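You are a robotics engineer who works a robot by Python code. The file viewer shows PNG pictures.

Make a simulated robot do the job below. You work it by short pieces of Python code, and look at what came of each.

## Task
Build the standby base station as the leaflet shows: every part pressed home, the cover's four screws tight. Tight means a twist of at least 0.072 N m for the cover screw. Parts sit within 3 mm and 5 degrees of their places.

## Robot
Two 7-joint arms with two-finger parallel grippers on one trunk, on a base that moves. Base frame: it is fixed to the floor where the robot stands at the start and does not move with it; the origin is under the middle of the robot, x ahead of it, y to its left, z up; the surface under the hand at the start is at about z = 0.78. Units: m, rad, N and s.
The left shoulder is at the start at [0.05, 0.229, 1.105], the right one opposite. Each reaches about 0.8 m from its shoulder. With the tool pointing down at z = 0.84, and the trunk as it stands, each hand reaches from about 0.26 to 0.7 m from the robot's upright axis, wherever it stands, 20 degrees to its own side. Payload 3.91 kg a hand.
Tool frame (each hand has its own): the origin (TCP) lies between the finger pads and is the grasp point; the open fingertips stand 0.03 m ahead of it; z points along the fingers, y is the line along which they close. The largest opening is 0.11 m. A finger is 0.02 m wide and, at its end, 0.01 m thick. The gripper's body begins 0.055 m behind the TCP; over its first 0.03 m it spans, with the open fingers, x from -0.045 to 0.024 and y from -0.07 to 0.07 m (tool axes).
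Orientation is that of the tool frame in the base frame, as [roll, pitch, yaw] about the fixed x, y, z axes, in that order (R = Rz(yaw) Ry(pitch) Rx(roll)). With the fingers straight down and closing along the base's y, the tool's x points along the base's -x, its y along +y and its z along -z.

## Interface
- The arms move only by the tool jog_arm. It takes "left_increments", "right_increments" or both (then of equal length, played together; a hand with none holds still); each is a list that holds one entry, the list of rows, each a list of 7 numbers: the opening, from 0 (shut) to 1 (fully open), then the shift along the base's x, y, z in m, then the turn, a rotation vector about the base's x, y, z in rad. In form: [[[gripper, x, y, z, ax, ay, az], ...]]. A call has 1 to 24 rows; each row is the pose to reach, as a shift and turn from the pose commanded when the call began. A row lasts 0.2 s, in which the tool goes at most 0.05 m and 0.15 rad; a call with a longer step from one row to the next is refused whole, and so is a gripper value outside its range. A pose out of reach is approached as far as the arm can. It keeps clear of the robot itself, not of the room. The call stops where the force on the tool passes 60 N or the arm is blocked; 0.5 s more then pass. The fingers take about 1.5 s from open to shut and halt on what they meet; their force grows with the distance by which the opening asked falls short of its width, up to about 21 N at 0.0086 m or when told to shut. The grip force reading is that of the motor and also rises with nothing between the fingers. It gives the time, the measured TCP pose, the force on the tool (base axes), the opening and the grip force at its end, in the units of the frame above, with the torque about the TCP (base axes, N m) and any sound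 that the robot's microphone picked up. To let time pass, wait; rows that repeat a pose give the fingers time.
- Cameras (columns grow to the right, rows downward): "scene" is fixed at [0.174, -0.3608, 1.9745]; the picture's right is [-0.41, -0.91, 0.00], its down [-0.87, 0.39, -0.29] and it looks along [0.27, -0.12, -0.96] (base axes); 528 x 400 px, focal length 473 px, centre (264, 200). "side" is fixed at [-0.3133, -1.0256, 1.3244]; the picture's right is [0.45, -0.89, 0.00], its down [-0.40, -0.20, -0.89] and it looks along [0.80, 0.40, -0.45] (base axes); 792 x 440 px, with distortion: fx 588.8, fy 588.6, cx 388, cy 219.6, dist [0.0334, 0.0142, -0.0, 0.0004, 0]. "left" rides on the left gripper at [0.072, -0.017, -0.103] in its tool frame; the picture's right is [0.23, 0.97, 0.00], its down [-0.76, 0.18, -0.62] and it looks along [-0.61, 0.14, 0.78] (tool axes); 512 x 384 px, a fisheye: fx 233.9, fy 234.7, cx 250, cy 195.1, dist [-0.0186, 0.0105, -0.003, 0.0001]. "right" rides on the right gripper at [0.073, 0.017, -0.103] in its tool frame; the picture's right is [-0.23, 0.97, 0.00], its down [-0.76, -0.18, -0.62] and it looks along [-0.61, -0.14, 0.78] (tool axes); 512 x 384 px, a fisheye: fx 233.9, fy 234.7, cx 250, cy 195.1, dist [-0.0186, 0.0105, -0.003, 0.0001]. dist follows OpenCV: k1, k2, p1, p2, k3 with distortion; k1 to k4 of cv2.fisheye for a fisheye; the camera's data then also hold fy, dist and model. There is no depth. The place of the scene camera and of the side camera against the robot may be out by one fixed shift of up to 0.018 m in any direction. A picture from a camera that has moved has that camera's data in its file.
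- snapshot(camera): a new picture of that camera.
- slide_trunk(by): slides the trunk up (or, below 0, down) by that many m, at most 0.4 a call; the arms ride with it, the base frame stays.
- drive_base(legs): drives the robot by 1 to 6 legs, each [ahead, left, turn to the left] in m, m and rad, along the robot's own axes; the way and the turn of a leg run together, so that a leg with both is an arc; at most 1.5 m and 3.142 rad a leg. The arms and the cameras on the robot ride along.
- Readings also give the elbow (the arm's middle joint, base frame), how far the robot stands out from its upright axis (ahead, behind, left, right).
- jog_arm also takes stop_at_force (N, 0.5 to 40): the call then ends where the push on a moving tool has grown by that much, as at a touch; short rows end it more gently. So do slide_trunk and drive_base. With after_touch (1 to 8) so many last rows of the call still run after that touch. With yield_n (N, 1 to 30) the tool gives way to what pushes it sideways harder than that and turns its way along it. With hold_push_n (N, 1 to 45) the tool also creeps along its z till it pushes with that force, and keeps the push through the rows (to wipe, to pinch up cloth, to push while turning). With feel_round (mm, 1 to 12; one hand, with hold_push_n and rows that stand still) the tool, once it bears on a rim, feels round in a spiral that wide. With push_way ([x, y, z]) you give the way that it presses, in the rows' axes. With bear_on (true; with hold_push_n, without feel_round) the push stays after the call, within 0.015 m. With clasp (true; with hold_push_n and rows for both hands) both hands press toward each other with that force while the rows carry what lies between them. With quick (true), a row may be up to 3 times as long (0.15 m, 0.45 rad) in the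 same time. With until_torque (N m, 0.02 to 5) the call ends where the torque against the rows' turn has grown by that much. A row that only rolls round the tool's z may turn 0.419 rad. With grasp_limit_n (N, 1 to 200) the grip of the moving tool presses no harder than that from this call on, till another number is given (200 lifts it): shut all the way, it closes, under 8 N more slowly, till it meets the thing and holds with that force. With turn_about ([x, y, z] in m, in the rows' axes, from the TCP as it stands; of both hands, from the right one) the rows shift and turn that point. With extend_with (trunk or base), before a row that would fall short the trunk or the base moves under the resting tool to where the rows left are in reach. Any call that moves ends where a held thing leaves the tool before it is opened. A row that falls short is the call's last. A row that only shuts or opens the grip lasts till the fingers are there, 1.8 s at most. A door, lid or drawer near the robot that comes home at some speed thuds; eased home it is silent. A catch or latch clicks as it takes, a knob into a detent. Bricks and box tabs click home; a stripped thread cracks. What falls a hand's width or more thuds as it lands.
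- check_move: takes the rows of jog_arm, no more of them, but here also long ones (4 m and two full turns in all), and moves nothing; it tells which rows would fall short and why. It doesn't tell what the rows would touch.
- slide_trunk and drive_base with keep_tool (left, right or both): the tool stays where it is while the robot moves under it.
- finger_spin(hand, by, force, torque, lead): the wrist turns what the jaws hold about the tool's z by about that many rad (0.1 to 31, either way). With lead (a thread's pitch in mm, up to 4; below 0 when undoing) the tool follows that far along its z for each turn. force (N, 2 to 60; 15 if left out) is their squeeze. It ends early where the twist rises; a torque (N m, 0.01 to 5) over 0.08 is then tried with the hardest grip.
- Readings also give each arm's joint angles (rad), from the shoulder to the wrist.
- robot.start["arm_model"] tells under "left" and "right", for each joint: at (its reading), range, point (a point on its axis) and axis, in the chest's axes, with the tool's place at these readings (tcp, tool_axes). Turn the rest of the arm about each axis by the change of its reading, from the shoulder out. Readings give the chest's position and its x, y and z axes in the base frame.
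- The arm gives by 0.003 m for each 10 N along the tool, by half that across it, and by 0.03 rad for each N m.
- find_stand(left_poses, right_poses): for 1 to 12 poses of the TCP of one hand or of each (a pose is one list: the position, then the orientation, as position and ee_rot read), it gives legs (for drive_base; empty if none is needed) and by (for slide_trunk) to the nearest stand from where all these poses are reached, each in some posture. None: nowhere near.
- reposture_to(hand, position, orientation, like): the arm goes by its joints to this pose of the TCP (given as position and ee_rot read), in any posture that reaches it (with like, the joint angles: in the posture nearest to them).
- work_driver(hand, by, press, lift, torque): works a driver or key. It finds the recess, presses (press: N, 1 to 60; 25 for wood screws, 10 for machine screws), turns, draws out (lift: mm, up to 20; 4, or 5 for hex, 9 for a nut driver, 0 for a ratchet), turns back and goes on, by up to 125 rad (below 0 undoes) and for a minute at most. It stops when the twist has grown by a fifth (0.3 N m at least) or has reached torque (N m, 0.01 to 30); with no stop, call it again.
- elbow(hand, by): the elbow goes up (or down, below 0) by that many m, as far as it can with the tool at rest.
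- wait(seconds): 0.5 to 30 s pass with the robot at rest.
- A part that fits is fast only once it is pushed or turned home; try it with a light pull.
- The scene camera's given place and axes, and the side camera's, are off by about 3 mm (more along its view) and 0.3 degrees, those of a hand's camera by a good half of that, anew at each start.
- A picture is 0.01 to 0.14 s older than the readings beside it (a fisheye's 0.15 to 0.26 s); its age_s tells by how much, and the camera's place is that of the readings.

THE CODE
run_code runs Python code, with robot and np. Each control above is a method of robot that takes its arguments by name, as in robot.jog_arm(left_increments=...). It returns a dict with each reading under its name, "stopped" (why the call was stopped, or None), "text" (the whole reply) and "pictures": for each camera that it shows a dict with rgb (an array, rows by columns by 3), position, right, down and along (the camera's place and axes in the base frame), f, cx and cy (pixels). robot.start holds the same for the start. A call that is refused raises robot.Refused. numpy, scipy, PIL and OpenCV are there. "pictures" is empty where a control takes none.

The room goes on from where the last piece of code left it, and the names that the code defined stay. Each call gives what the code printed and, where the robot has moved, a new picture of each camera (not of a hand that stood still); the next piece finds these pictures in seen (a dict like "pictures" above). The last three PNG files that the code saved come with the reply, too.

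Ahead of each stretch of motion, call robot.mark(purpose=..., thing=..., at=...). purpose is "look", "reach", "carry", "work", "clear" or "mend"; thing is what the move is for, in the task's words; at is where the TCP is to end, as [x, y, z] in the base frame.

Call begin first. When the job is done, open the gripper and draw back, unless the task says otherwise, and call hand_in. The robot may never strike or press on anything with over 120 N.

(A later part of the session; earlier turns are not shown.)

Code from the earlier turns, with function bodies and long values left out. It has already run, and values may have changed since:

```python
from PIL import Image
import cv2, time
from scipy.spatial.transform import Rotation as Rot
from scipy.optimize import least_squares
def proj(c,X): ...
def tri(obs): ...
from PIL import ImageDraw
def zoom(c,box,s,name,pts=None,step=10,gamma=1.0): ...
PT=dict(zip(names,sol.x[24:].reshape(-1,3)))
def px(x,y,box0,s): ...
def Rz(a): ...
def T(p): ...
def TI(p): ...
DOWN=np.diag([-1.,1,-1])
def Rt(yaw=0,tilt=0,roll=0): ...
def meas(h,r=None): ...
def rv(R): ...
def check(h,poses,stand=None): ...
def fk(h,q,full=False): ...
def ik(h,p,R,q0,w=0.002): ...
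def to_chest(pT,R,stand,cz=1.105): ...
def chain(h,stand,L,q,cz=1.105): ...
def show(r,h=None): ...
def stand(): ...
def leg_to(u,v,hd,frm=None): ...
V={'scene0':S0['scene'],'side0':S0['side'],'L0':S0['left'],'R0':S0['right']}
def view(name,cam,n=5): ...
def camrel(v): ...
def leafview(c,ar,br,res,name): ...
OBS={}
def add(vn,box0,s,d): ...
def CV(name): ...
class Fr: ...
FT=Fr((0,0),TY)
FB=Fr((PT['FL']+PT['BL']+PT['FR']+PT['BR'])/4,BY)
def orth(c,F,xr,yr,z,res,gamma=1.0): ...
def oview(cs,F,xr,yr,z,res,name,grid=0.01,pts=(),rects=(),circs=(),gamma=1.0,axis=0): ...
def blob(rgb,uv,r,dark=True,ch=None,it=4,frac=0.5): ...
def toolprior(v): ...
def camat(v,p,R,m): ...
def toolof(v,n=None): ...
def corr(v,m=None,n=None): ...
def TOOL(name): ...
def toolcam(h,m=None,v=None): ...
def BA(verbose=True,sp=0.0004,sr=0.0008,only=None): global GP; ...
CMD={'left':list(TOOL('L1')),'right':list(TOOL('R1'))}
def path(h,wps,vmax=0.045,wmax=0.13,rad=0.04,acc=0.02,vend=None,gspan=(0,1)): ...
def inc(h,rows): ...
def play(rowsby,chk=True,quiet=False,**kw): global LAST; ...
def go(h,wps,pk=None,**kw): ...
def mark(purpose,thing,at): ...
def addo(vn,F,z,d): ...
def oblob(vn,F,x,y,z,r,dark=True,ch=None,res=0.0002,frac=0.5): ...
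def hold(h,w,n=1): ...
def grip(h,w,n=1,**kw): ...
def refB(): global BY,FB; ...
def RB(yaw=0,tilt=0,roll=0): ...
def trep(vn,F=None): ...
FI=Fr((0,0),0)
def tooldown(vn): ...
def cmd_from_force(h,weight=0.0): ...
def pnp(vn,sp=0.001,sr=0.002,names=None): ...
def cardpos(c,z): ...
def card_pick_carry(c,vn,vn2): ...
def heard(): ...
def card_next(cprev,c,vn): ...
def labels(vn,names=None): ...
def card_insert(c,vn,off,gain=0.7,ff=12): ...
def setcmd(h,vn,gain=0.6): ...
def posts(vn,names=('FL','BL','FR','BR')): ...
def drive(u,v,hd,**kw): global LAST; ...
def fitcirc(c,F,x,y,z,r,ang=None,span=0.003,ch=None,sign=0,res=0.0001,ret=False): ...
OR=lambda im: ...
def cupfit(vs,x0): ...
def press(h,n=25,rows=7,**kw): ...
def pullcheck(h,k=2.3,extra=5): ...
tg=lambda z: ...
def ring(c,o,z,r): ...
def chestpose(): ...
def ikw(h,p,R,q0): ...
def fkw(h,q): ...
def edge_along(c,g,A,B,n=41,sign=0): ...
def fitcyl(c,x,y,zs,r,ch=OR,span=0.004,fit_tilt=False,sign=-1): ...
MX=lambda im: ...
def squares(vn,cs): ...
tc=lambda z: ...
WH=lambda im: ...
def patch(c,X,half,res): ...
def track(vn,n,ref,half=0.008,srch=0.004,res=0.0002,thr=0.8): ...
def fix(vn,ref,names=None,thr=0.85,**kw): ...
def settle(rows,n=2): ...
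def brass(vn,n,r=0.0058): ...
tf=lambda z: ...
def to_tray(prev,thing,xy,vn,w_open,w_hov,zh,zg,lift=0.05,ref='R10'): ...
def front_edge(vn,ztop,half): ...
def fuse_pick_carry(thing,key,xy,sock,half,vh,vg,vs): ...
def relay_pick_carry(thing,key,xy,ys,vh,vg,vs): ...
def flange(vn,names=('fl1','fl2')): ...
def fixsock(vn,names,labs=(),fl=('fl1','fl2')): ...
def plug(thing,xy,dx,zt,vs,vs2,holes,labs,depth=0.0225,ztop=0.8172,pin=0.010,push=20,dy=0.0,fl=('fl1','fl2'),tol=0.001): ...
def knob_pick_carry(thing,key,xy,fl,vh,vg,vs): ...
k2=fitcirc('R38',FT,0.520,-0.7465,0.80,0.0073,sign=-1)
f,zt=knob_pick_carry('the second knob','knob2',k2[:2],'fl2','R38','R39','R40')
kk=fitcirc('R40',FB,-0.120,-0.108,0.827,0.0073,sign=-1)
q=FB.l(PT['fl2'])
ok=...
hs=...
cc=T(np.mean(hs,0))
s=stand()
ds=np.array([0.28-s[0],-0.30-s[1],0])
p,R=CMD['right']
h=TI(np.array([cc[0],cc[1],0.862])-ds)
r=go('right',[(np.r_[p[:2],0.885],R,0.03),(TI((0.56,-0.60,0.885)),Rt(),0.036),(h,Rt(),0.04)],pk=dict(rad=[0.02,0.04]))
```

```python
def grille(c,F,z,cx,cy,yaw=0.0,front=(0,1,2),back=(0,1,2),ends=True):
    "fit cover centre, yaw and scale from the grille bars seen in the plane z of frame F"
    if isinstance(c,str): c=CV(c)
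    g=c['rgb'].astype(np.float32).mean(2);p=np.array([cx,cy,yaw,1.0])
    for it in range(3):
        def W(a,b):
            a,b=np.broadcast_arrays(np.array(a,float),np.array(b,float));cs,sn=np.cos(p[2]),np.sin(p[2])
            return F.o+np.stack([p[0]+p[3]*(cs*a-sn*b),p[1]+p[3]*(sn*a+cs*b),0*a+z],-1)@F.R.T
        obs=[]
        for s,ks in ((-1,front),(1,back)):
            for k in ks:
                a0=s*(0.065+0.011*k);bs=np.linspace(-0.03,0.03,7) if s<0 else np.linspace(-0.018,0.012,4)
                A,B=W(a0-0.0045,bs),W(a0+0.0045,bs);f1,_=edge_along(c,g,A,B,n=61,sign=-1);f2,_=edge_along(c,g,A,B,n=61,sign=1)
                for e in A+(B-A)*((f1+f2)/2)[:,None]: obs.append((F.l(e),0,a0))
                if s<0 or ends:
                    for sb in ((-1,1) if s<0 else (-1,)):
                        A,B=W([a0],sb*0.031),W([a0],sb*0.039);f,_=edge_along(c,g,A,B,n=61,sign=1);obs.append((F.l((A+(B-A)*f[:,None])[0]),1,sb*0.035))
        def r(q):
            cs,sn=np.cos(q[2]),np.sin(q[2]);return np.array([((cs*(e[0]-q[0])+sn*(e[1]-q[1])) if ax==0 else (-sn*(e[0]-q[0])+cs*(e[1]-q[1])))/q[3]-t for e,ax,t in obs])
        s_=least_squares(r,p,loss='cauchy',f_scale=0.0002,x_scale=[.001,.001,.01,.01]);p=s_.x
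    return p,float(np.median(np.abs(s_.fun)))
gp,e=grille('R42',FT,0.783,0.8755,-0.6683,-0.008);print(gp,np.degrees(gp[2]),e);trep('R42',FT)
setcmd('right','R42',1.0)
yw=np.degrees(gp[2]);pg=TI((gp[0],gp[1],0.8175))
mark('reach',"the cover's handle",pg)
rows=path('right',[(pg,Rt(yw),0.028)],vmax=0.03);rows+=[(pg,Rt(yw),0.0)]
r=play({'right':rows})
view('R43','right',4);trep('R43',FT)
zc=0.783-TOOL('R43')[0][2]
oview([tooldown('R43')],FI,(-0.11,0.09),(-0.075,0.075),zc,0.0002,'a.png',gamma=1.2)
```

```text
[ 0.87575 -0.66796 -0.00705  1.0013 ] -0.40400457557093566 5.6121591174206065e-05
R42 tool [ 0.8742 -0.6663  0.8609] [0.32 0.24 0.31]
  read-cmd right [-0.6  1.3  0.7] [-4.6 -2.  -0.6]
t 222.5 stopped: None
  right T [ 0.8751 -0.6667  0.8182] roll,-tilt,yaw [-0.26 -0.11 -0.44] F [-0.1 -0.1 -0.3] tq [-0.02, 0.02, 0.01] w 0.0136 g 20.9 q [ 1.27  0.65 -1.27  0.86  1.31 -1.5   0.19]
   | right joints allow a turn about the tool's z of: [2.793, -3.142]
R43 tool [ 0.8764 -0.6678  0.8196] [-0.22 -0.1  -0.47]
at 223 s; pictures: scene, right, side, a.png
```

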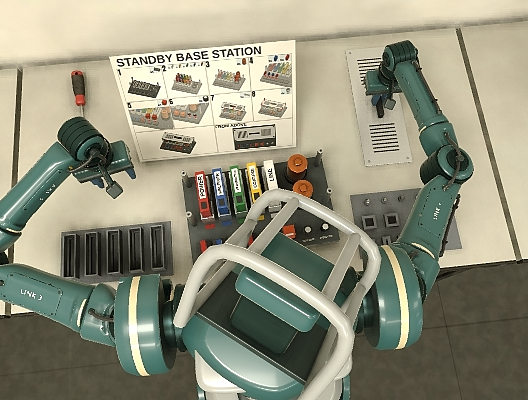

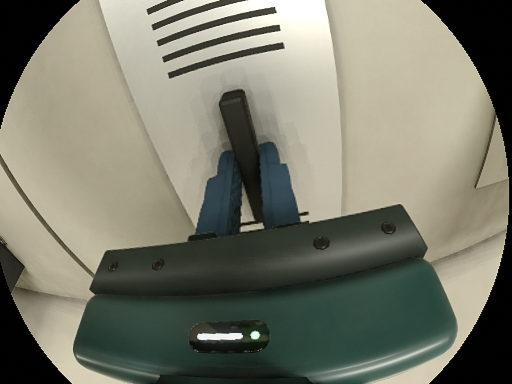

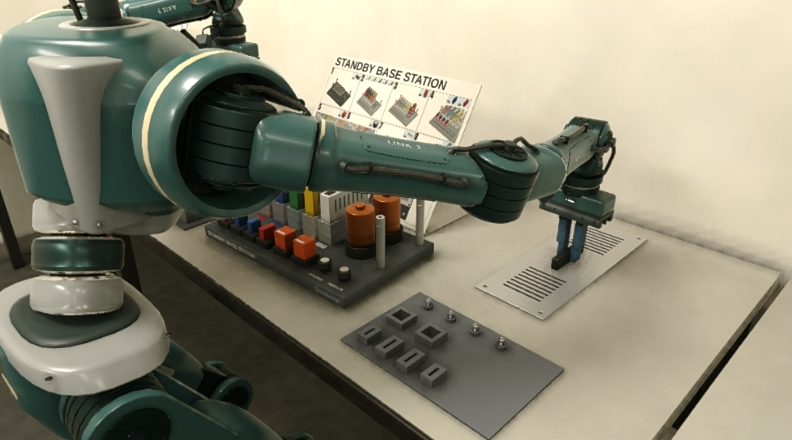

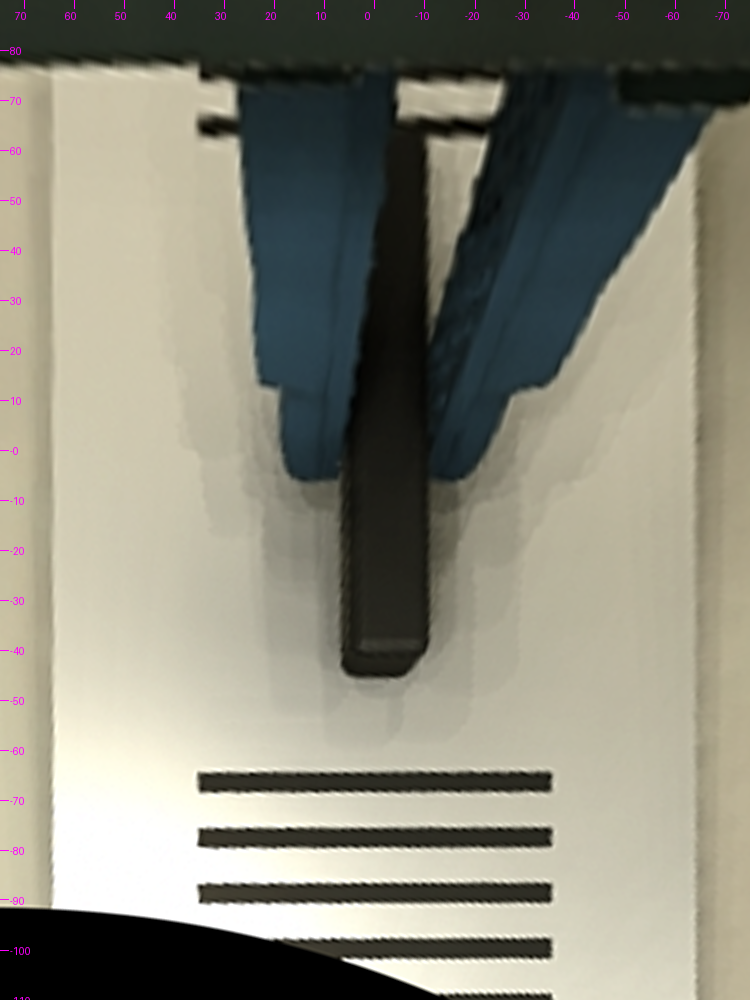

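```python
RV=RB(90)
ph=FB.w((0,0.0014,0.946))
mark('carry','the cover',FB.w((0,0.0014,0.936)))
p=CMD['right'][0]
rows=path('right',[(p+TI((-0.005,0,0.075)),Rt(yw),0),(TI((0.69,-0.64,0.975)),Rt(15),0),(TI((0.645,-0.47,0.975)),Rt(80),0),(ph+[0,0,0.022],RV,0),(ph,RV,0)],rad=[0.03,0.06,0.06,0.011],vmax=0.04)
print(len(rows))
r=play({'right':settle(rows)})
view('R44','right',4);view('L23','left',4);view('side11','side',3)
```

```text
22
  read-cmd right [-0.7  0.9 -2.3] [ 3.6  5.8 -4.9]
t 227.4 stopped: None
  right T [ 0.6417 -0.3042  0.9437] roll,-tilt,yaw [ 0.32 -0.23 93.54] F [-0.1 -0.7 -5.4] tq [0.02, 0.0, 0.01] w 0.0136 g 21.4 q [ 1.51  0.3  -1.41  1.91  1.57 -1.72 -0.03]
   | right joints allow a turn about the tool's z of: [2.967, -2.967]
at 227 s; pictures: scene, right, side
```

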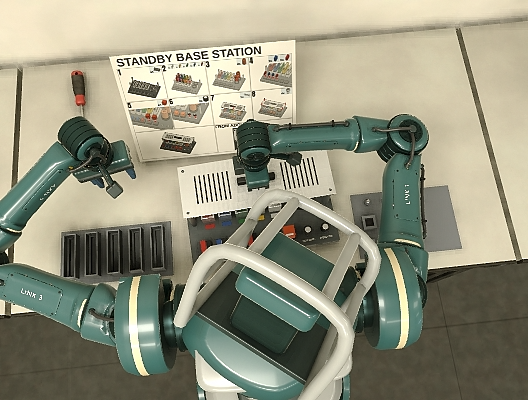

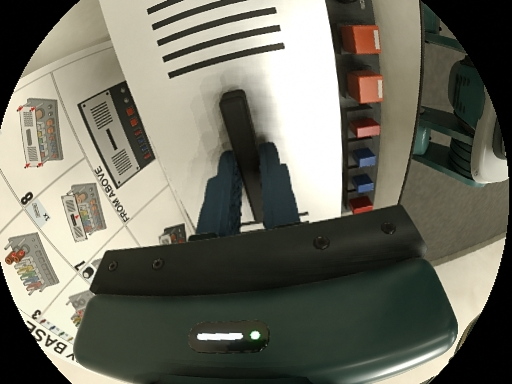

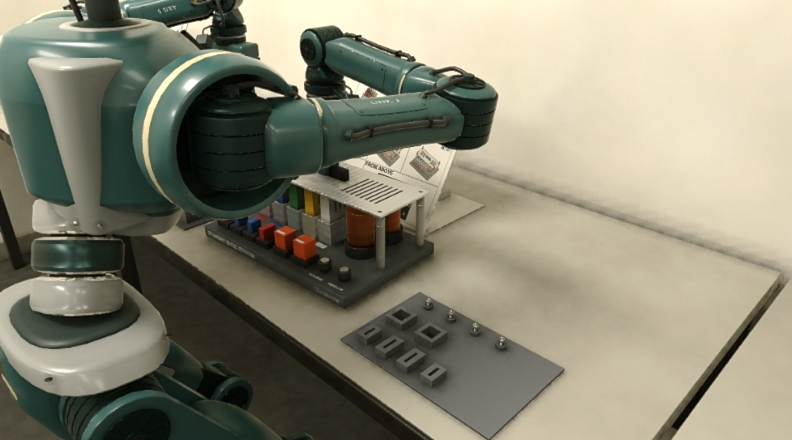

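```python
view('scene5','scene',6)
BL_=lambda im:im[...,2]
PT['RL1']=FB.w((-0.129,-0.0122,0.847));PT['RL2']=FB.w((-0.129,-0.0602,0.847))
def rlab(vn,ns=('RL1','RL2')):
    for n in ns:
        q=FB.l(PT[n])
        try: x,y,a=oblob(vn,FB,q[0],q[1],q[2],0.012,dark=False,ch=BL_)
        except Exception: continue
        if 65<a*1e6<105: addo(vn,FB,q[2],{n:(x,y)})
        else: print('odd',vn,n,round(a*1e6))
rlab('R32',['RL1']);rlab('R33',['RL1'])
for k in ['R36','R37','R40','R41']: rlab(k)
for n in ['RL1','RL2']:
    PT[n],e=tri([(CV(k),uv) for k,uv in OBS[n].items()]);print(n,FB.l(PT[n]),np.round(e,4))
zc=0.9085
P4=np.array([FB.l(PT[n]) for n in ['FL','BL','FR','BR']]);print(P4)
oview(['scene5'],FB,(-0.08,0.08),(-0.2,0.2),zc,0.0003,'a.png',pts=P4)
oview(['R44'],FB,(-0.16,-0.05),(-0.19,0.18),0.84,0.0003,'b.png',pts=[FB.l(PT[n]) for n in ['RL1','RL2']])
zoom(V['L23'],(20,0,220,130),6,'c.png',pts=[proj(CV('L23'),PT[n])[0] for n in ['FL','BL']])
```

```text
RL1 [-0.12908 -0.01208  0.84824] [0.0001 0.0001 0.0001 0.0002 0.0002 0.0002]
RL2 [-0.12899 -0.06012  0.84838] [0.0002 0.0002 0.0002 0.0002]
[[-0.05195  0.16784  0.89848]
 [ 0.05184  0.16803  0.89851]
 [-0.0518  -0.1679   0.89794]
 [ 0.05191 -0.16797  0.89822]]
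at 227 s; pictures: a.png, b.png, c.png
```

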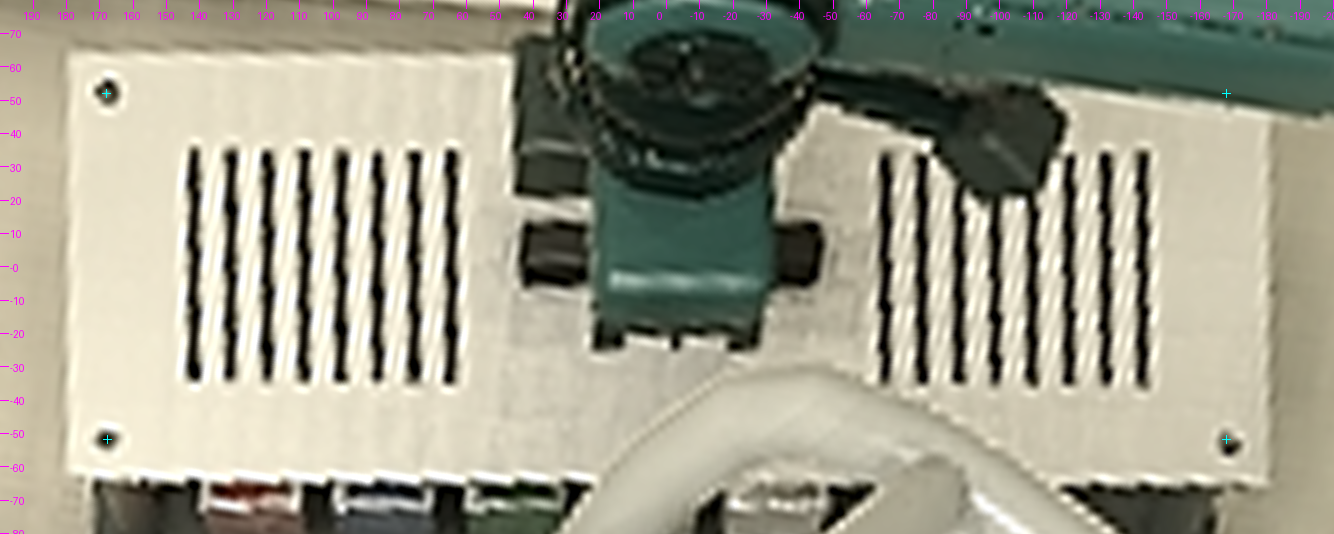

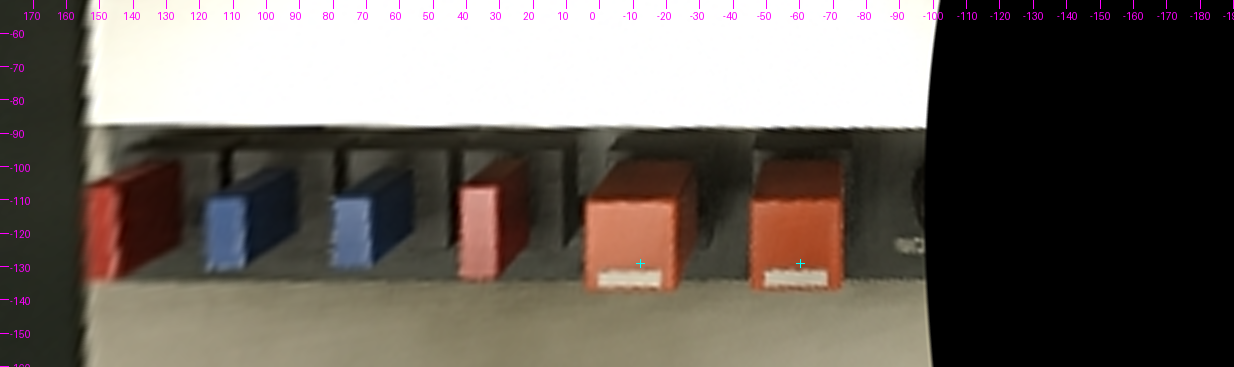

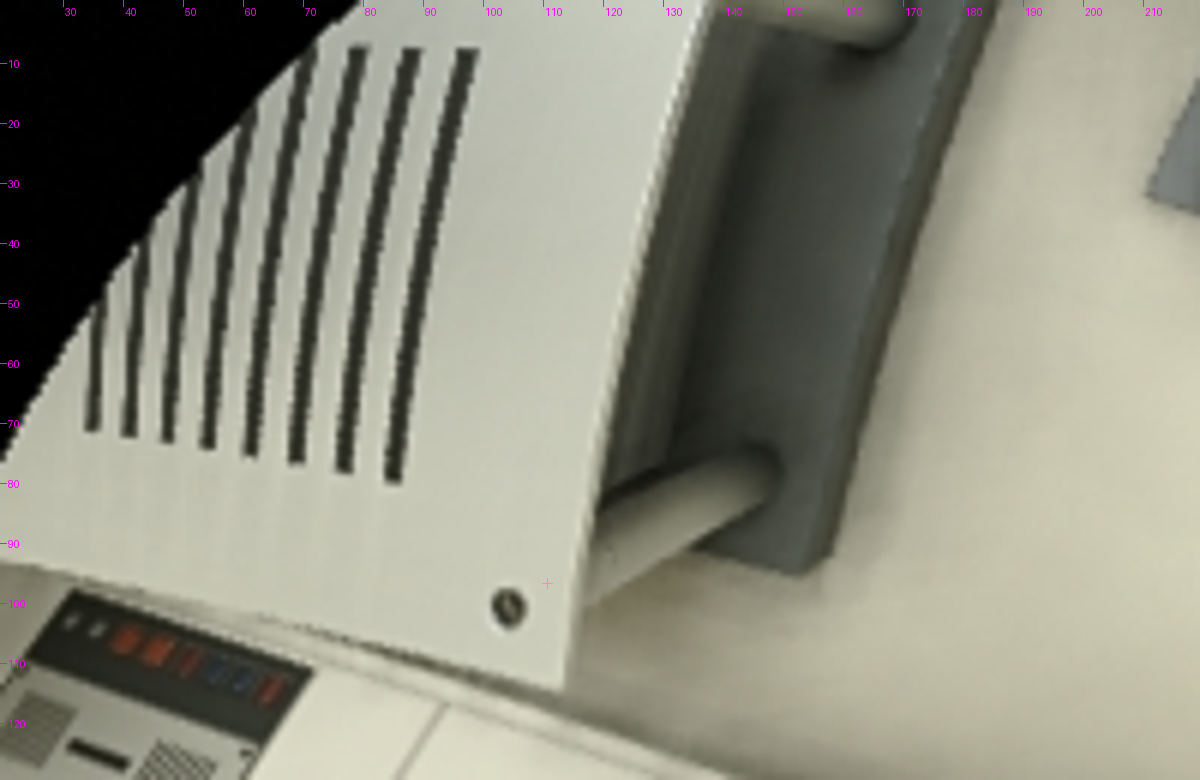

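```python
for n in ['FL','BL','FR','BR']:
    q=FB.l(PT[n])
    for k in ['scene1','scene3','scene4']:
        try:
            x,y,a=oblob(k,FB,q[0],q[1],q[2],0.0055,res=0.0001);print(n,k,np.round([(x-q[0])*1000,(y-q[1])*1000,a*1e6],1),end=' | ')
        except Exception as e: print(n,k,'x',end=' | ')
    print()
def holes_scene(vn,zc,ns=('FL','BL','FR','BR')):
    for n in ns:
        q=FB.l(PT[n]);x,y,a=oblob(vn,FB,q[0],q[1],zc,0.008,res=0.0001);print('hole',n,np.round([(x-q[0])*1000,(y-q[1])*1000,a*1e6],1))
holes_scene('scene5',0.9085,('FL','BL','FR'))
rlab('R44')
oview(['R44'],FB,(-0.145,-0.095),(0.02,0.135),0.8395,0.0001,'a.png',rects=[(-0.12,0.036,0.028,0.011),(-0.12,0.0742,0.0207,0.011),(-0.12,0.1123,0.0207,0.011)],grid=0.005)
pnp('R44');trep('R44')
def cover_in_tool(vn,z=-0.0352):
    c=tooldown(vn);g,e=grille(c,FI,z,-0.001,0,0,front=(0,1,2),back=())
    print('grille in tool',g,e)
    oview([c],FI,(0.05,0.08),(-0.04,0.04),z,0.0001,'b.png',grid=0.005)
    return g
g=cover_in_tool('R44')
x,y,a=oblob('L23',FB,0.052,0.168,0.9085,0.007,res=0.0001);print('left cam BL hole',x,y,a*1e6)
```

```text
FL scene1 [ 0.1  0.6 26.2] | FL scene3 [ 0.1  0.6 25.7] | FL scene4 [-0.2  0.6 24.6] | 
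BL scene1 [ 0.  -0.6 20.7] | BL scene3 [ 0.  -0.6 20.6] | BL scene4 [-0.  -0.6 20.8] | 
FR scene1 [-0.5 -0.7 30.6] | FR scene3 [-0.1  1.8 57. ] | FR scene4 [ 1.7  0.9 43.4] | 
BR scene1 [-0.6 -1.  21.4] | BR scene3 [-0.5 -1.1 21.3] | BR scene4 [-0.1 -1.1 24.7] | 
hole FL [ 0.1  0.3 25.3]
hole BL [ 0.6 -0.2 38. ]
hole FR [-1.7 -0.8 28.4]
R44 pnp 2 pts rms px 0.10 shift T [ 0.  -0.8  0.3] [-0.4  0.1  0.2]
R44 tool [0.0004 0.0009 0.9453] [ 0.3  -0.14 89.77]
grille in tool [-0.00147  0.00045  0.00106  0.99846] 2.435927036352481e-05
left cam BL hole 0.05331561622698761 0.1666017598435847 33.650000000000006
at 227 s; pictures: a.png, b.png
```

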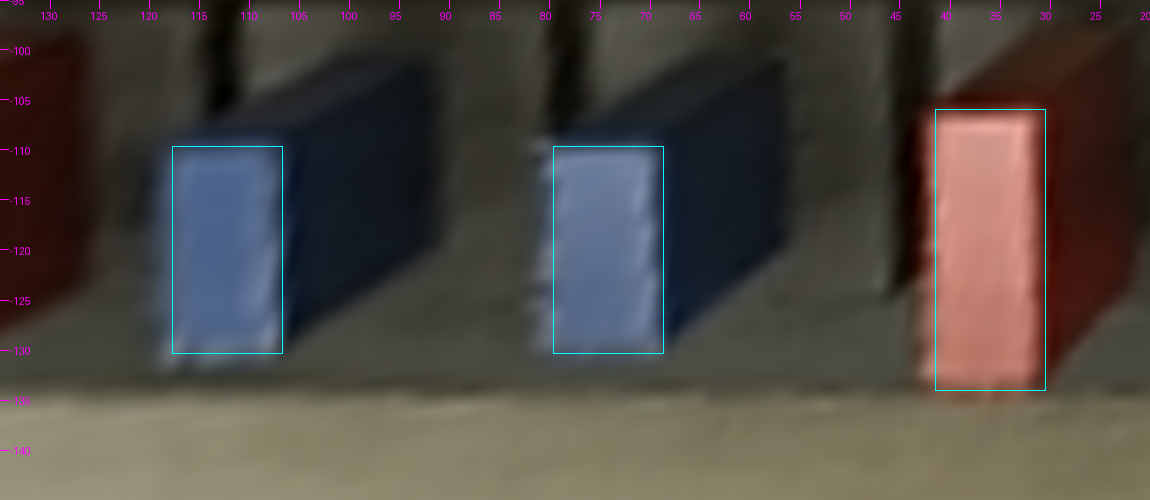

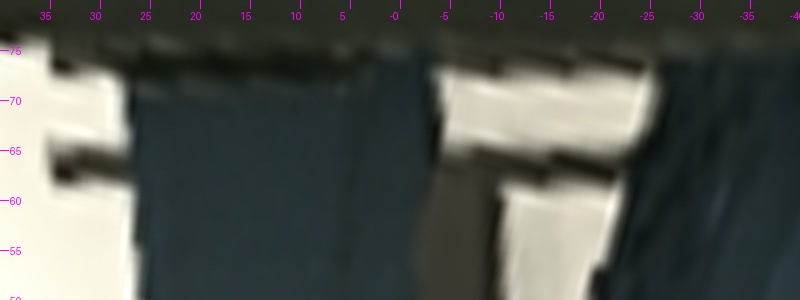

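```python
def cover_state(tag):
    view('R'+tag,'right',4);view('scene'+tag,'scene',5);view('L'+tag,'left',3)
    rlab('R'+tag);pnp('R'+tag);trep('R'+tag)
    g,e=grille(tooldown('R'+tag),FI,-0.0352,-0.001,0,0,front=(0,1,2),back=());p,R=TOOL('R'+tag)
    c=p+R@DOWN@np.array([g[0],g[1],-0.0352]);ax=FB.R.T@R@DOWN@np.array([np.cos(g[2]),np.sin(g[2]),0])
    print('cover by right cam',np.round(FB.l(c)*1000,1),'yaw %.2f'%np.degrees(np.arctan2(-ax[0],ax[1])),'in tool',np.round(g,4))
    return FB.l(c)
p,R=CMD['right'];Rn=Rot.from_rotvec(0.8*rv(RB(90-0.06)@TOOL('R44')[1].T)).as_matrix()@R
d=FB.R@np.array([0.0002,0.0005,0])
r=play({'right':path('right',[(p+d+[0,0,-0.004],Rn,0),(p+d+[0,0,-0.0125],Rn,0)],vmax=0.003,rad=0.001)},stop_at_force=4)
LAST=robot.wait(seconds=0.5);show(LAST,'right')
c=cover_state('45');holes_scene('scene45',c[2],('FL','BL','FR'))
oview(['scene45'],FB,(-0.08,0.08),(-0.2,0.2),c[2],0.0003,'a.png',pts=P4)
oview(['L45'],FB,(0.04,0.066),(0.155,0.182),c[2],0.00005,'b.png',pts=P4,grid=0.005)
```

```text
t 228.9 stopped: stopped in row 5 (right hand): the force on the tool changed by as much as was asked; the commanded pose now lies on the row's line, as far along as the tool got
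  right T [ 0.6423 -0.3051  0.9391] roll,-tilt,yaw [-0.09 -0.17 93.99] F [-0.3 -0.7 -4.7] tq [-0.03, -0.02, 0.02] w 0.0136 g 20.8 q [ 1.5   0.3  -1.42  1.92  1.55 -1.72 -0.04]
   | right joints allow a turn about the tool's z of: [2.967, -2.967]
   | stopped in row 5 (right hand): the force on the tool changed by as much as was asked; the commanded pose now lies on the row's line, as far along as the tool got
t 229.5 stopped: None
  right T [ 0.6424 -0.3049  0.9393] roll,-tilt,yaw [-0.09 -0.17 93.99] F [ 0.2 -0.6 -4.6] tq [-0.01, 0.0, 0.0] w 0.0136 g 20.6 q [ 1.5   0.3  -1.42  1.92  1.55 -1.72 -0.04]
R45 pnp 2 pts rms px 0.03 shift T [ 0.7 -0.2 -0.2] [ 0.  -0.3  0.3]
R45 tool [0.0011 0.0009 0.9392] [-0.11 -0.14 90.26]
cover by right cam [  0.7  -0.4 904. ] yaw 0.35 in tool [-0.0015  0.0005  0.0016  0.9989]
hole FL [-1.3 -0.1 30.5]
hole BL [-1.3  0.4 27.8]
hole FR [-0.1 -0.7 31.3]
at 229 s; pictures: scene, right, side, a.png, b.png
```

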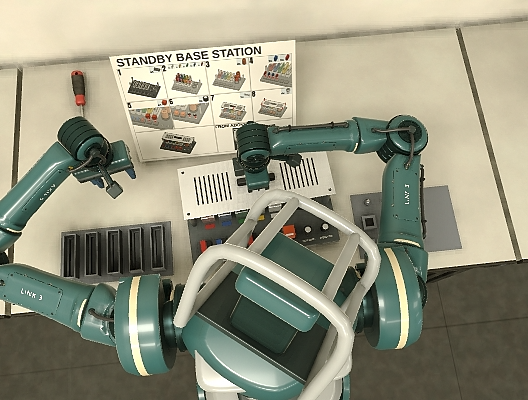

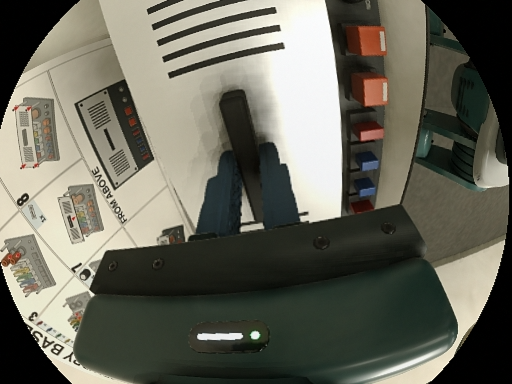

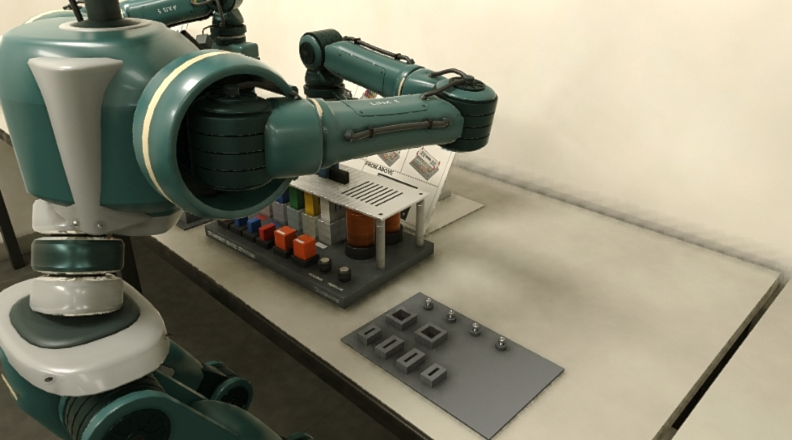

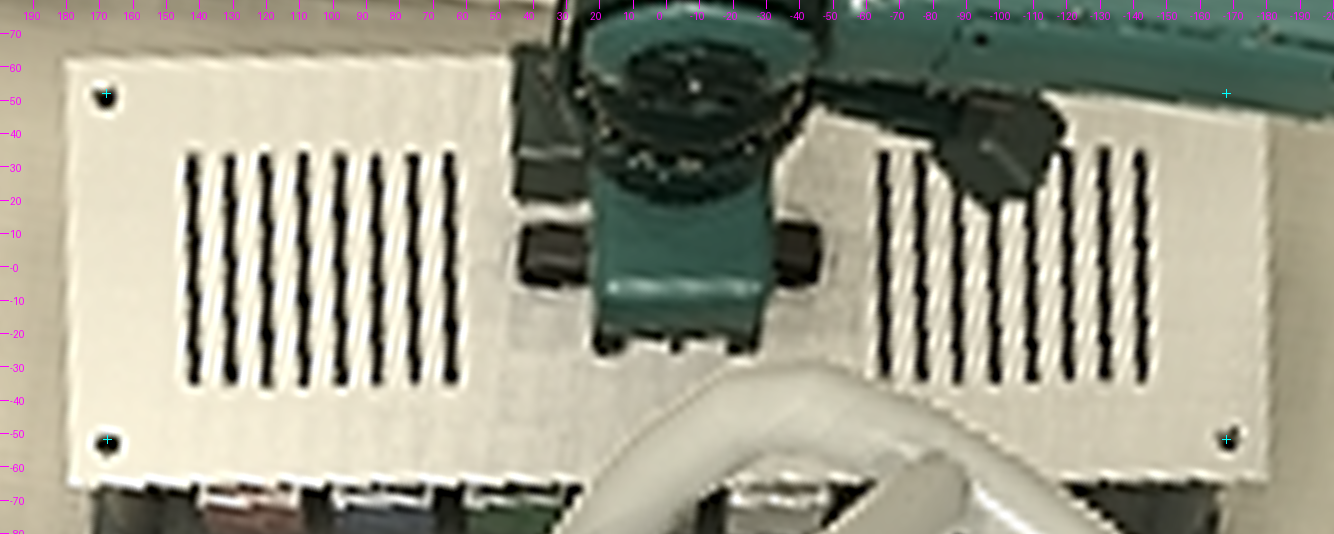

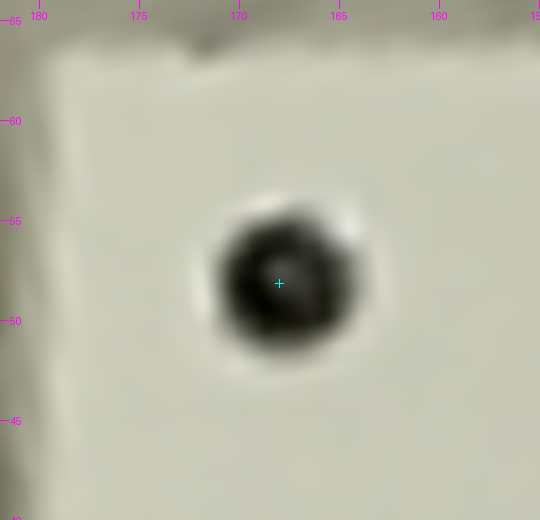

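```python
p,R=CMD['right'];Rn=Rz(np.radians(-0.15))@R
r=play({'right':[(p,Rn,0)]*3},chk=False)
c=cover_state('46');holes_scene('scene46',0.903,('FL','BL','FR'))
```

```text
read-cmd right [ 0.3  0.1 -0.2] [-0.1  1.   2.6]
t 230.1 stopped: None
  right T [ 0.6425 -0.305   0.9389] roll,-tilt,yaw [-0.03 -0.17 93.99] F [ 0.4  0.6 -4.9] tq [0.0, 0.05, 0.0] w 0.0136 g 21.1 q [ 1.5   0.3  -1.42  1.92  1.55 -1.72 -0.04]
   | right joints allow a turn about the tool's z of: [2.967, -2.967]
R46 pnp 2 pts rms px 0.04 shift T [ 0.7 -0.1 -0.2] [ 0.1 -0.4  0.2]
R46 tool [0.0014 0.001  0.9388] [-0.06 -0.14 90.25]
cover by right cam [  0.9  -0.3 903.6] yaw 0.35 in tool [-0.0014  0.0005  0.0016  0.9992]
hole FL [-1.   0.1 29.7]
hole BL [-0.9  0.5 27.8]
hole FR [ 0.4 -0.8 32.4]
at 230 s; pictures: scene, side
```

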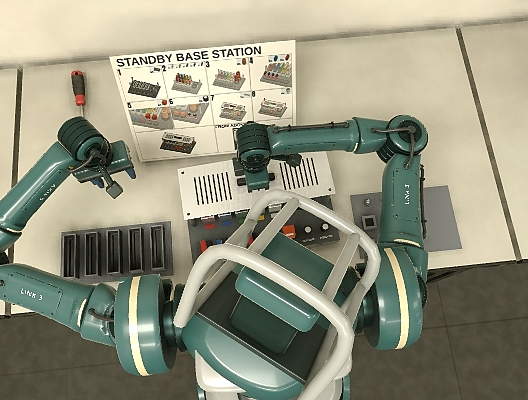

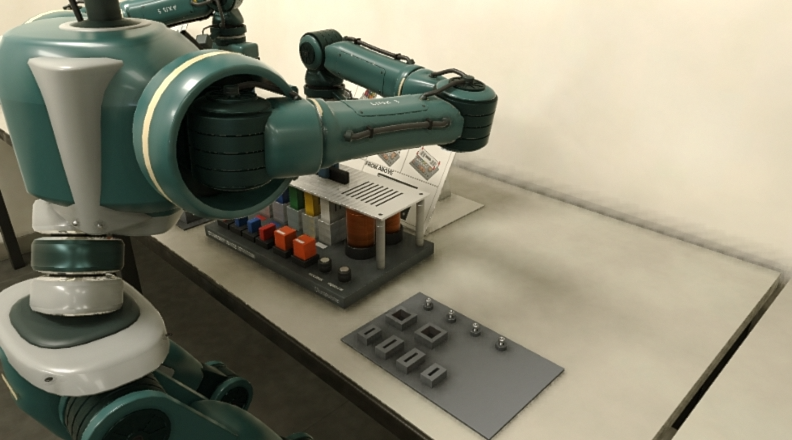

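```python
p,R=CMD['right'];Rn=Rz(np.radians(-0.17))@R
r=play({'right':[(p,Rn,0)]*3},chk=False)
c=cover_state('47');holes_scene('scene47',0.903,('FL','BL','FR'))
```

```text
read-cmd right [-0.1  0.3 -0.2] [ 0.   0.  -1.4]
t 230.8 stopped: None
  right T [ 0.6422 -0.3048  0.9389] roll,-tilt,yaw [-0.09 -0.17 93.59] F [-0.2 -0.3 -4.1] tq [-0.03, 0.04, -0.04] w 0.0136 g 20.9 q [ 1.5   0.3  -1.42  1.92  1.55 -1.72 -0.03]
   | right joints allow a turn about the tool's z of: [2.967, -2.967]
R47 pnp 2 pts rms px 0.04 shift T [ 0.  -0.3 -0.2] [-0.  -0.1  0.3]
R47 tool [0.0004 0.0013 0.939 ] [-0.1  -0.19 89.79]
cover by right cam [  0.   -0.  903.8] yaw -0.09 in tool [-0.0014  0.0004  0.002   0.9998]
hole FL [-0.3  0.5 29.2]
hole BL [ 0.5  0.  28.5]
hole FR [-1.4 -0.  27.2]
at 231 s; pictures: scene, side
```

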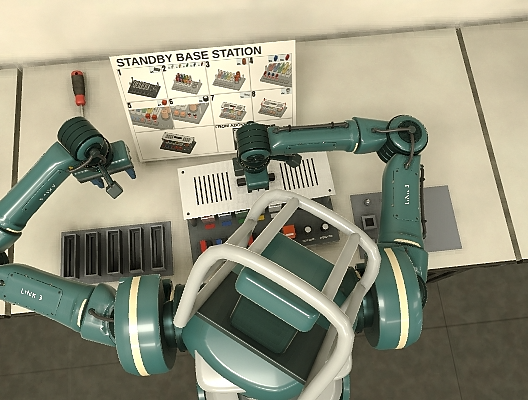

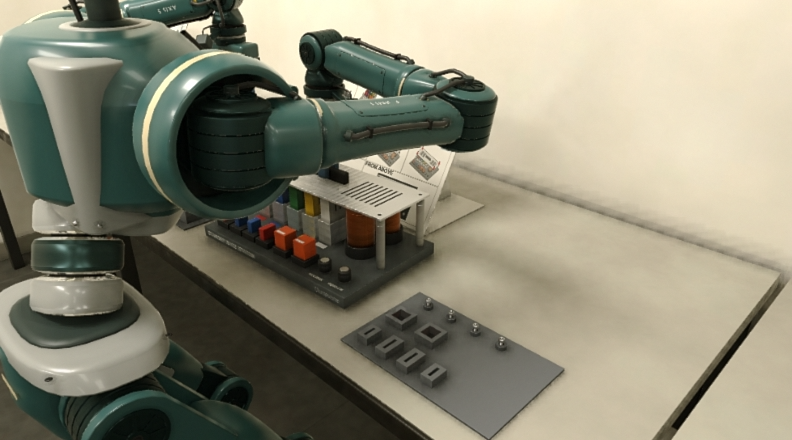

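```python
mark('work','press the cover onto its posts',FB.w((0,0.0014,0.937)))
p,R=CMD['right']
r=play({'right':[(p+[0,0,-0.002],R,0),(p+[0,0,-0.004],R,0)]+[(p+[0,0,-0.006],R,0)]*3},chk=False)
c=cover_state('48');holes_scene('scene48',c[2],('FL','BL','FR'))
view('side12','side',4)
zoom(V['side12'],(330,170,450,280),9,'a.png',gamma=0.9)
```

```text
read-cmd right [-0.1  0.3  5.8] [ 0.1 -1.  -1.4]
t 231.9 stopped: None
  right T [ 0.6422 -0.3048  0.9389] roll,-tilt,yaw [-0.15 -0.17 93.59] F [ 1.8 -1.4  8.5] tq [0.04, 0.14, 0.05] w 0.0136 g 20.9 q [ 1.5   0.3  -1.42  1.92  1.54 -1.72 -0.03]
   | right joints allow a turn about the tool's z of: [2.967, -2.967]
R48 pnp 2 pts rms px 0.02 shift T [ 0.4 -0.3 -0.2] [-0.  -0.2  0.2]
R48 tool [0.0008 0.0012 0.939 ] [-0.17 -0.19 89.79]
cover by right cam [  0.4  -0.1 903.8] yaw -0.10 in tool [-0.0014  0.0005  0.002   0.9998]
hole FL [-0.5  0.4 29.6]
hole BL [ 0.2 -0.1 28.4]
hole FR [-1.7  0.1 27.6]
at 232 s; pictures: scene, side, a.png
```

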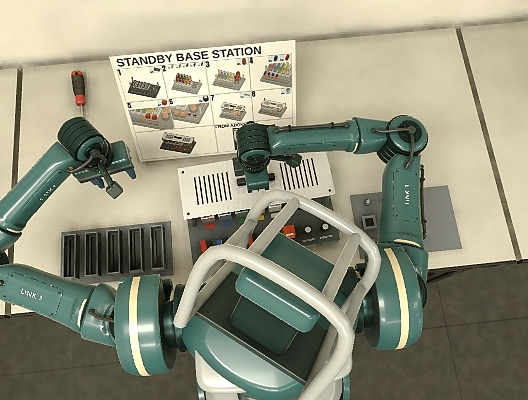

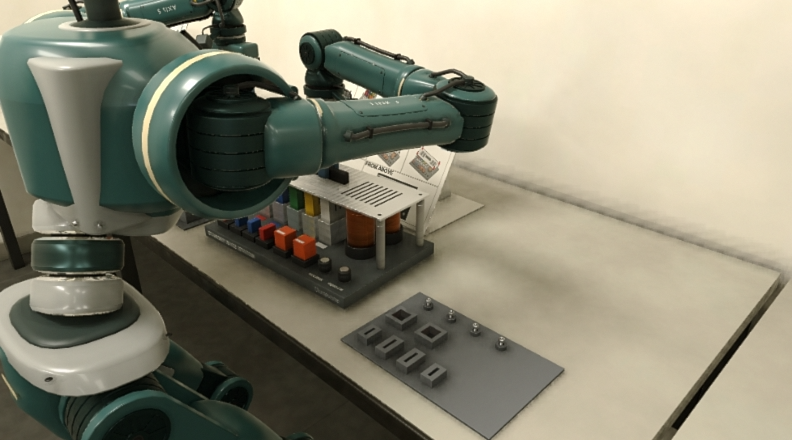

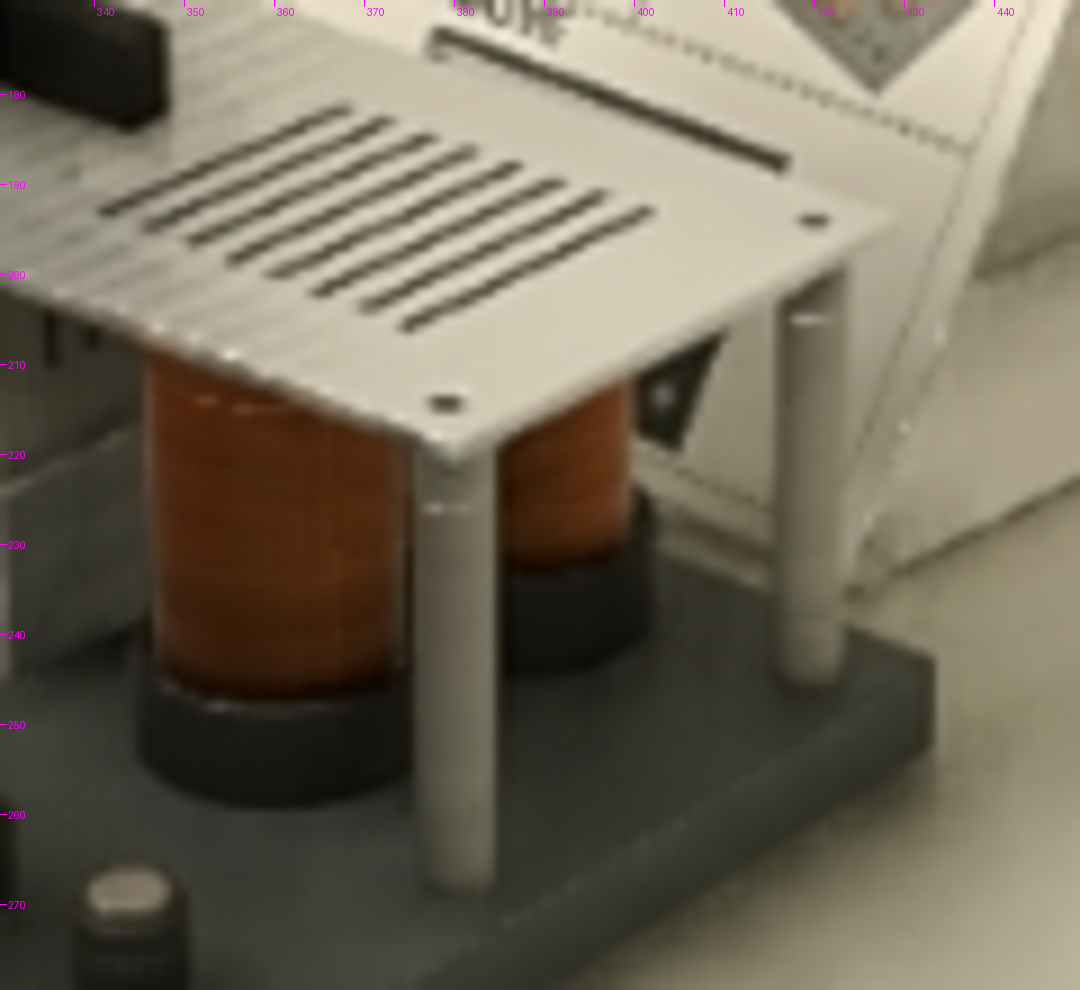

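```python
p,R=CMD['right'];mark('clear','the cover',p+[0,0,0.05])
play({'right':[(p+[0,0,0.0035],R,0),(p+[0,0,0.0035],R,0),(p+[0,0,0.0035],R,0.026)]},chk=False,quiet=True);show(LAST,'right')
p=CMD['right'][0]
s=stand();ds=np.array([0.22-s[0],-0.21-s[1],0]);s1=T(PT['sc1']);print(s1,[T(PT['sc%d'%i]) for i in (2,3,4)])
mark('reach','the first screw',TI((s1[0],s1[1],0.826)))
h=TI(np.array([s1[0],s1[1],0.848])-ds)
r=go('right',[(p+[0,0,0.04],R,0.026),(TI((0.645,-0.55,0.975)),Rt(25),0.022),(h+[0,0,0.04],Rt(),0.02),(h,Rt(),0.02)],pk=dict(rad=[0.015,0.05,0.02]))
if r and not r['stopped']:
    drive(0.22,-0.21,s[2])
    LAST=robot.wait(seconds=0.5)
    view('R49','right',5);view('scene49','scene',5);holes_scene('scene49',0.903)
    oview(['R49'],FT,(0.56,0.61),(-0.74,-0.57),0.799,0.00013,'a.png',pts=[T(PT['sc%d'%i]) for i in (1,2,3,4)],gamma=0.9)
```

```text
t 232.8 stopped: None
  right T [ 0.6394 -0.304   0.9355] roll,-tilt,yaw [-0.15  0.23 93.54] F [ 0.2  0.2 -0.7] tq [0.01, -0.03, 0.01] w 0.0258 g 0.1 q [ 1.49  0.29 -1.42  1.92  1.54 -1.72 -0.02]
   | right joints allow a turn about the tool's z of: [2.967, -2.967]
[ 0.59335 -0.59     0.7997 ] [array([ 0.59424, -0.63434,  0.79928]), array([ 0.59309, -0.68008,  0.8005 ]), array([ 0.59334, -0.72494,  0.79974])]
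  read-cmd right [-1.2  0.8  1.2] [1.6 8.  4.3]
t 236.8 stopped: None
  right T [ 0.6545 -0.6761  0.8492] roll,-tilt,yaw [0.09 0.46 0.25] F [ 0.1 -0.9 -0.2] tq [-0.02, -0.01, 0.0] w 0.0196 g 0.2 q [ 1.27  1.39 -1.47  2.    1.45 -1.42  0.61]
   | right joints allow a turn about the tool's z of: [2.269, -3.491]
t 238.3 stopped: None
  left T [0.5935 0.0877 1.0024] roll,-tilt,yaw [ 0.09 -0.17 11.88] F [ 0.1 -1.3  0.1] tq [-0.03, -0.01, 0.03] w 0.0599 g 0.1 q [ 1.61  1.23 -1.32  2.09 -1.42  1.81 -2.04]
  right T [ 0.5911 -0.5895  0.8475] roll,-tilt,yaw [0.09 0.52 0.19] F [ 0.8 -0.4 -0.6] tq [0.0, 0.02, 0.01] w 0.0196 g 0.1 q [ 1.28  1.39 -1.47  2.    1.45 -1.42  0.61]
stand [ 0.218  -0.2082 -0.4055]
hole FL [-0.5  0.6 28. ]
hole BL [ 0.3  0.1 28.1]
hole FR [-1.4  0.1 26.1]
hole BR [-1.  -0.7 24. ]
at 239 s; pictures: scene, right, left, side, a.png
```

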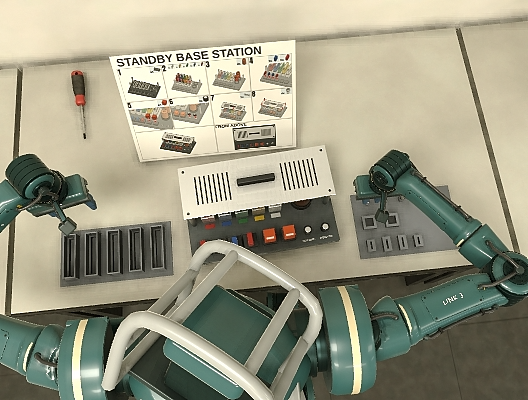

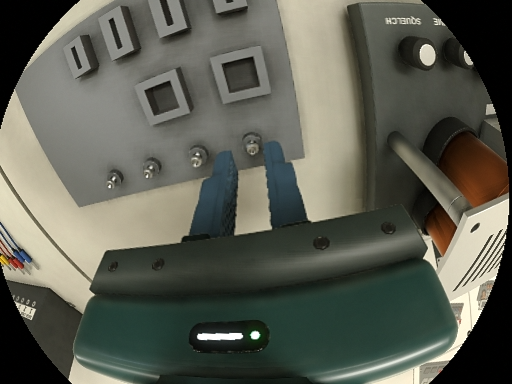

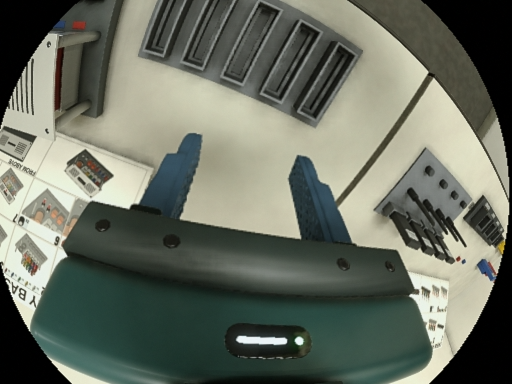

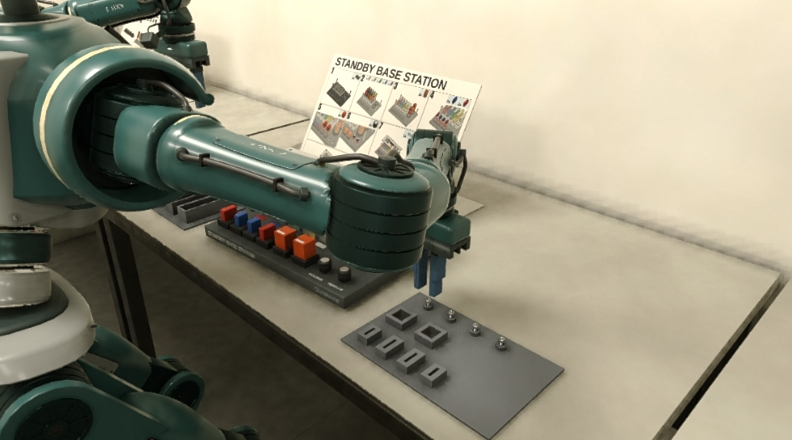

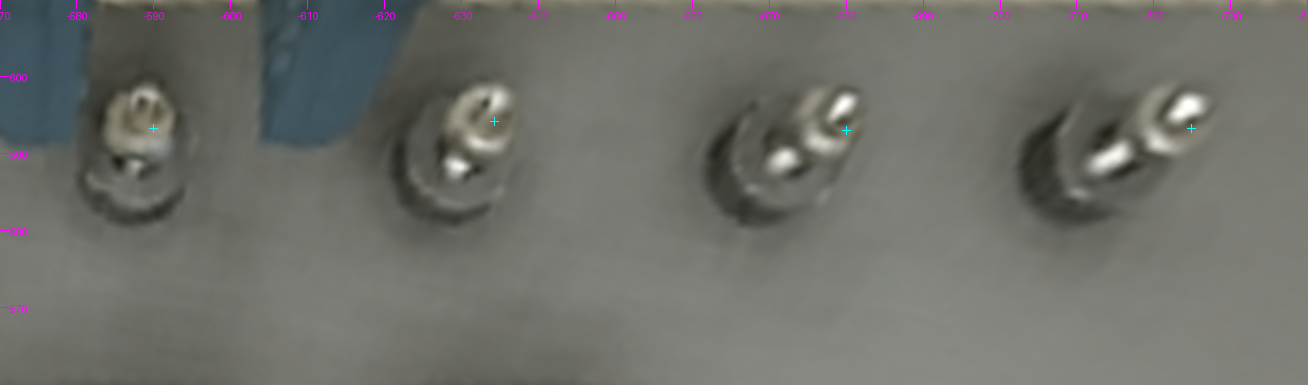

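```python
def vview(c,X,half=0.012,zr=(0.778,0.806),res=0.00006,gamma=0.9):
    "view on the vertical plane through X facing the camera"
    d=X-c['position'];d[2]=0;d/=np.linalg.norm(d);n=np.array([d[1],-d[0],0])
    zs=np.arange(zr[1],zr[0],-res);ss=np.arange(-half,half,res);S,Z=np.meshgrid(ss,zs)
    W=np.array([X[0],X[1],0])+S.reshape(-1,1)*n+Z.reshape(-1,1)*np.array([0,0,1.]);uv=proj(c,W).astype(np.float32)
    im=Image.fromarray(cv2.remap((255*(c['rgb']/255.)**gamma).astype(np.uint8),uv[:,0].reshape(S.shape),uv[:,1].reshape(S.shape),cv2.INTER_CUBIC));dr=ImageDraw.Draw(im)
    for z in np.arange(np.ceil(zr[0]*500)/500,zr[1],0.002): v=(zr[1]-z)/res;dr.line([0,v,8,v],fill=(255,0,255));dr.text((10,v-5),'%.0f'%(z*1000),fill=(255,0,255))
    for s in np.arange(-0.01,0.0101,0.002): u=(s+half)/res;dr.line([u,0,u,8],fill=(255,0,255))
    dr.text((half/res,12),'el %.0f'%np.degrees(np.arcsin(-(X-c['position'])[2]/np.linalg.norm(X-c['position']))),fill=(255,0,255))
    return np.array(im)
fix('R49','R34',names=['trayFL','trayFR']) if False else None
for n,uv in dict(trayBL=(304.3,158.3),trayBR=(79.5,207)).items(): pass
ims=[vview(CV('side0'),PT['sc4'],half=0.011),vview(CV('R49'),TI((0.5935,-0.7235,0.8)),half=0.011),vview(CV('R34'),TI((0.5935,-0.7245,0.8)),half=0.011),vview(CV('R35'),TI((0.5935,-0.635,0.8)),half=0.011)]
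ims2=[vview(CV('R41'),TI((0.5935,-0.59,0.8)),half=0.011),vview(CV('R41'),TI((0.5935,-0.725,0.8)),half=0.011),vview(CV('R34'),TI((0.5935,-0.59,0.8)),half=0.011),vview(CV('R7'),TI((0.5935,-0.59,0.8)),half=0.011)]
Image.fromarray(np.vstack([np.hstack(ims),np.hstack(ims2)])).save('a.png')
zoom(V['R49'],(60,30,330,220),5,'b.png',step=20,pts=[proj(CV('R49'),PT[n])[0] for n in ['trayBL','trayBR']])
```

```text
at 239 s; pictures: a.png, b.png
```

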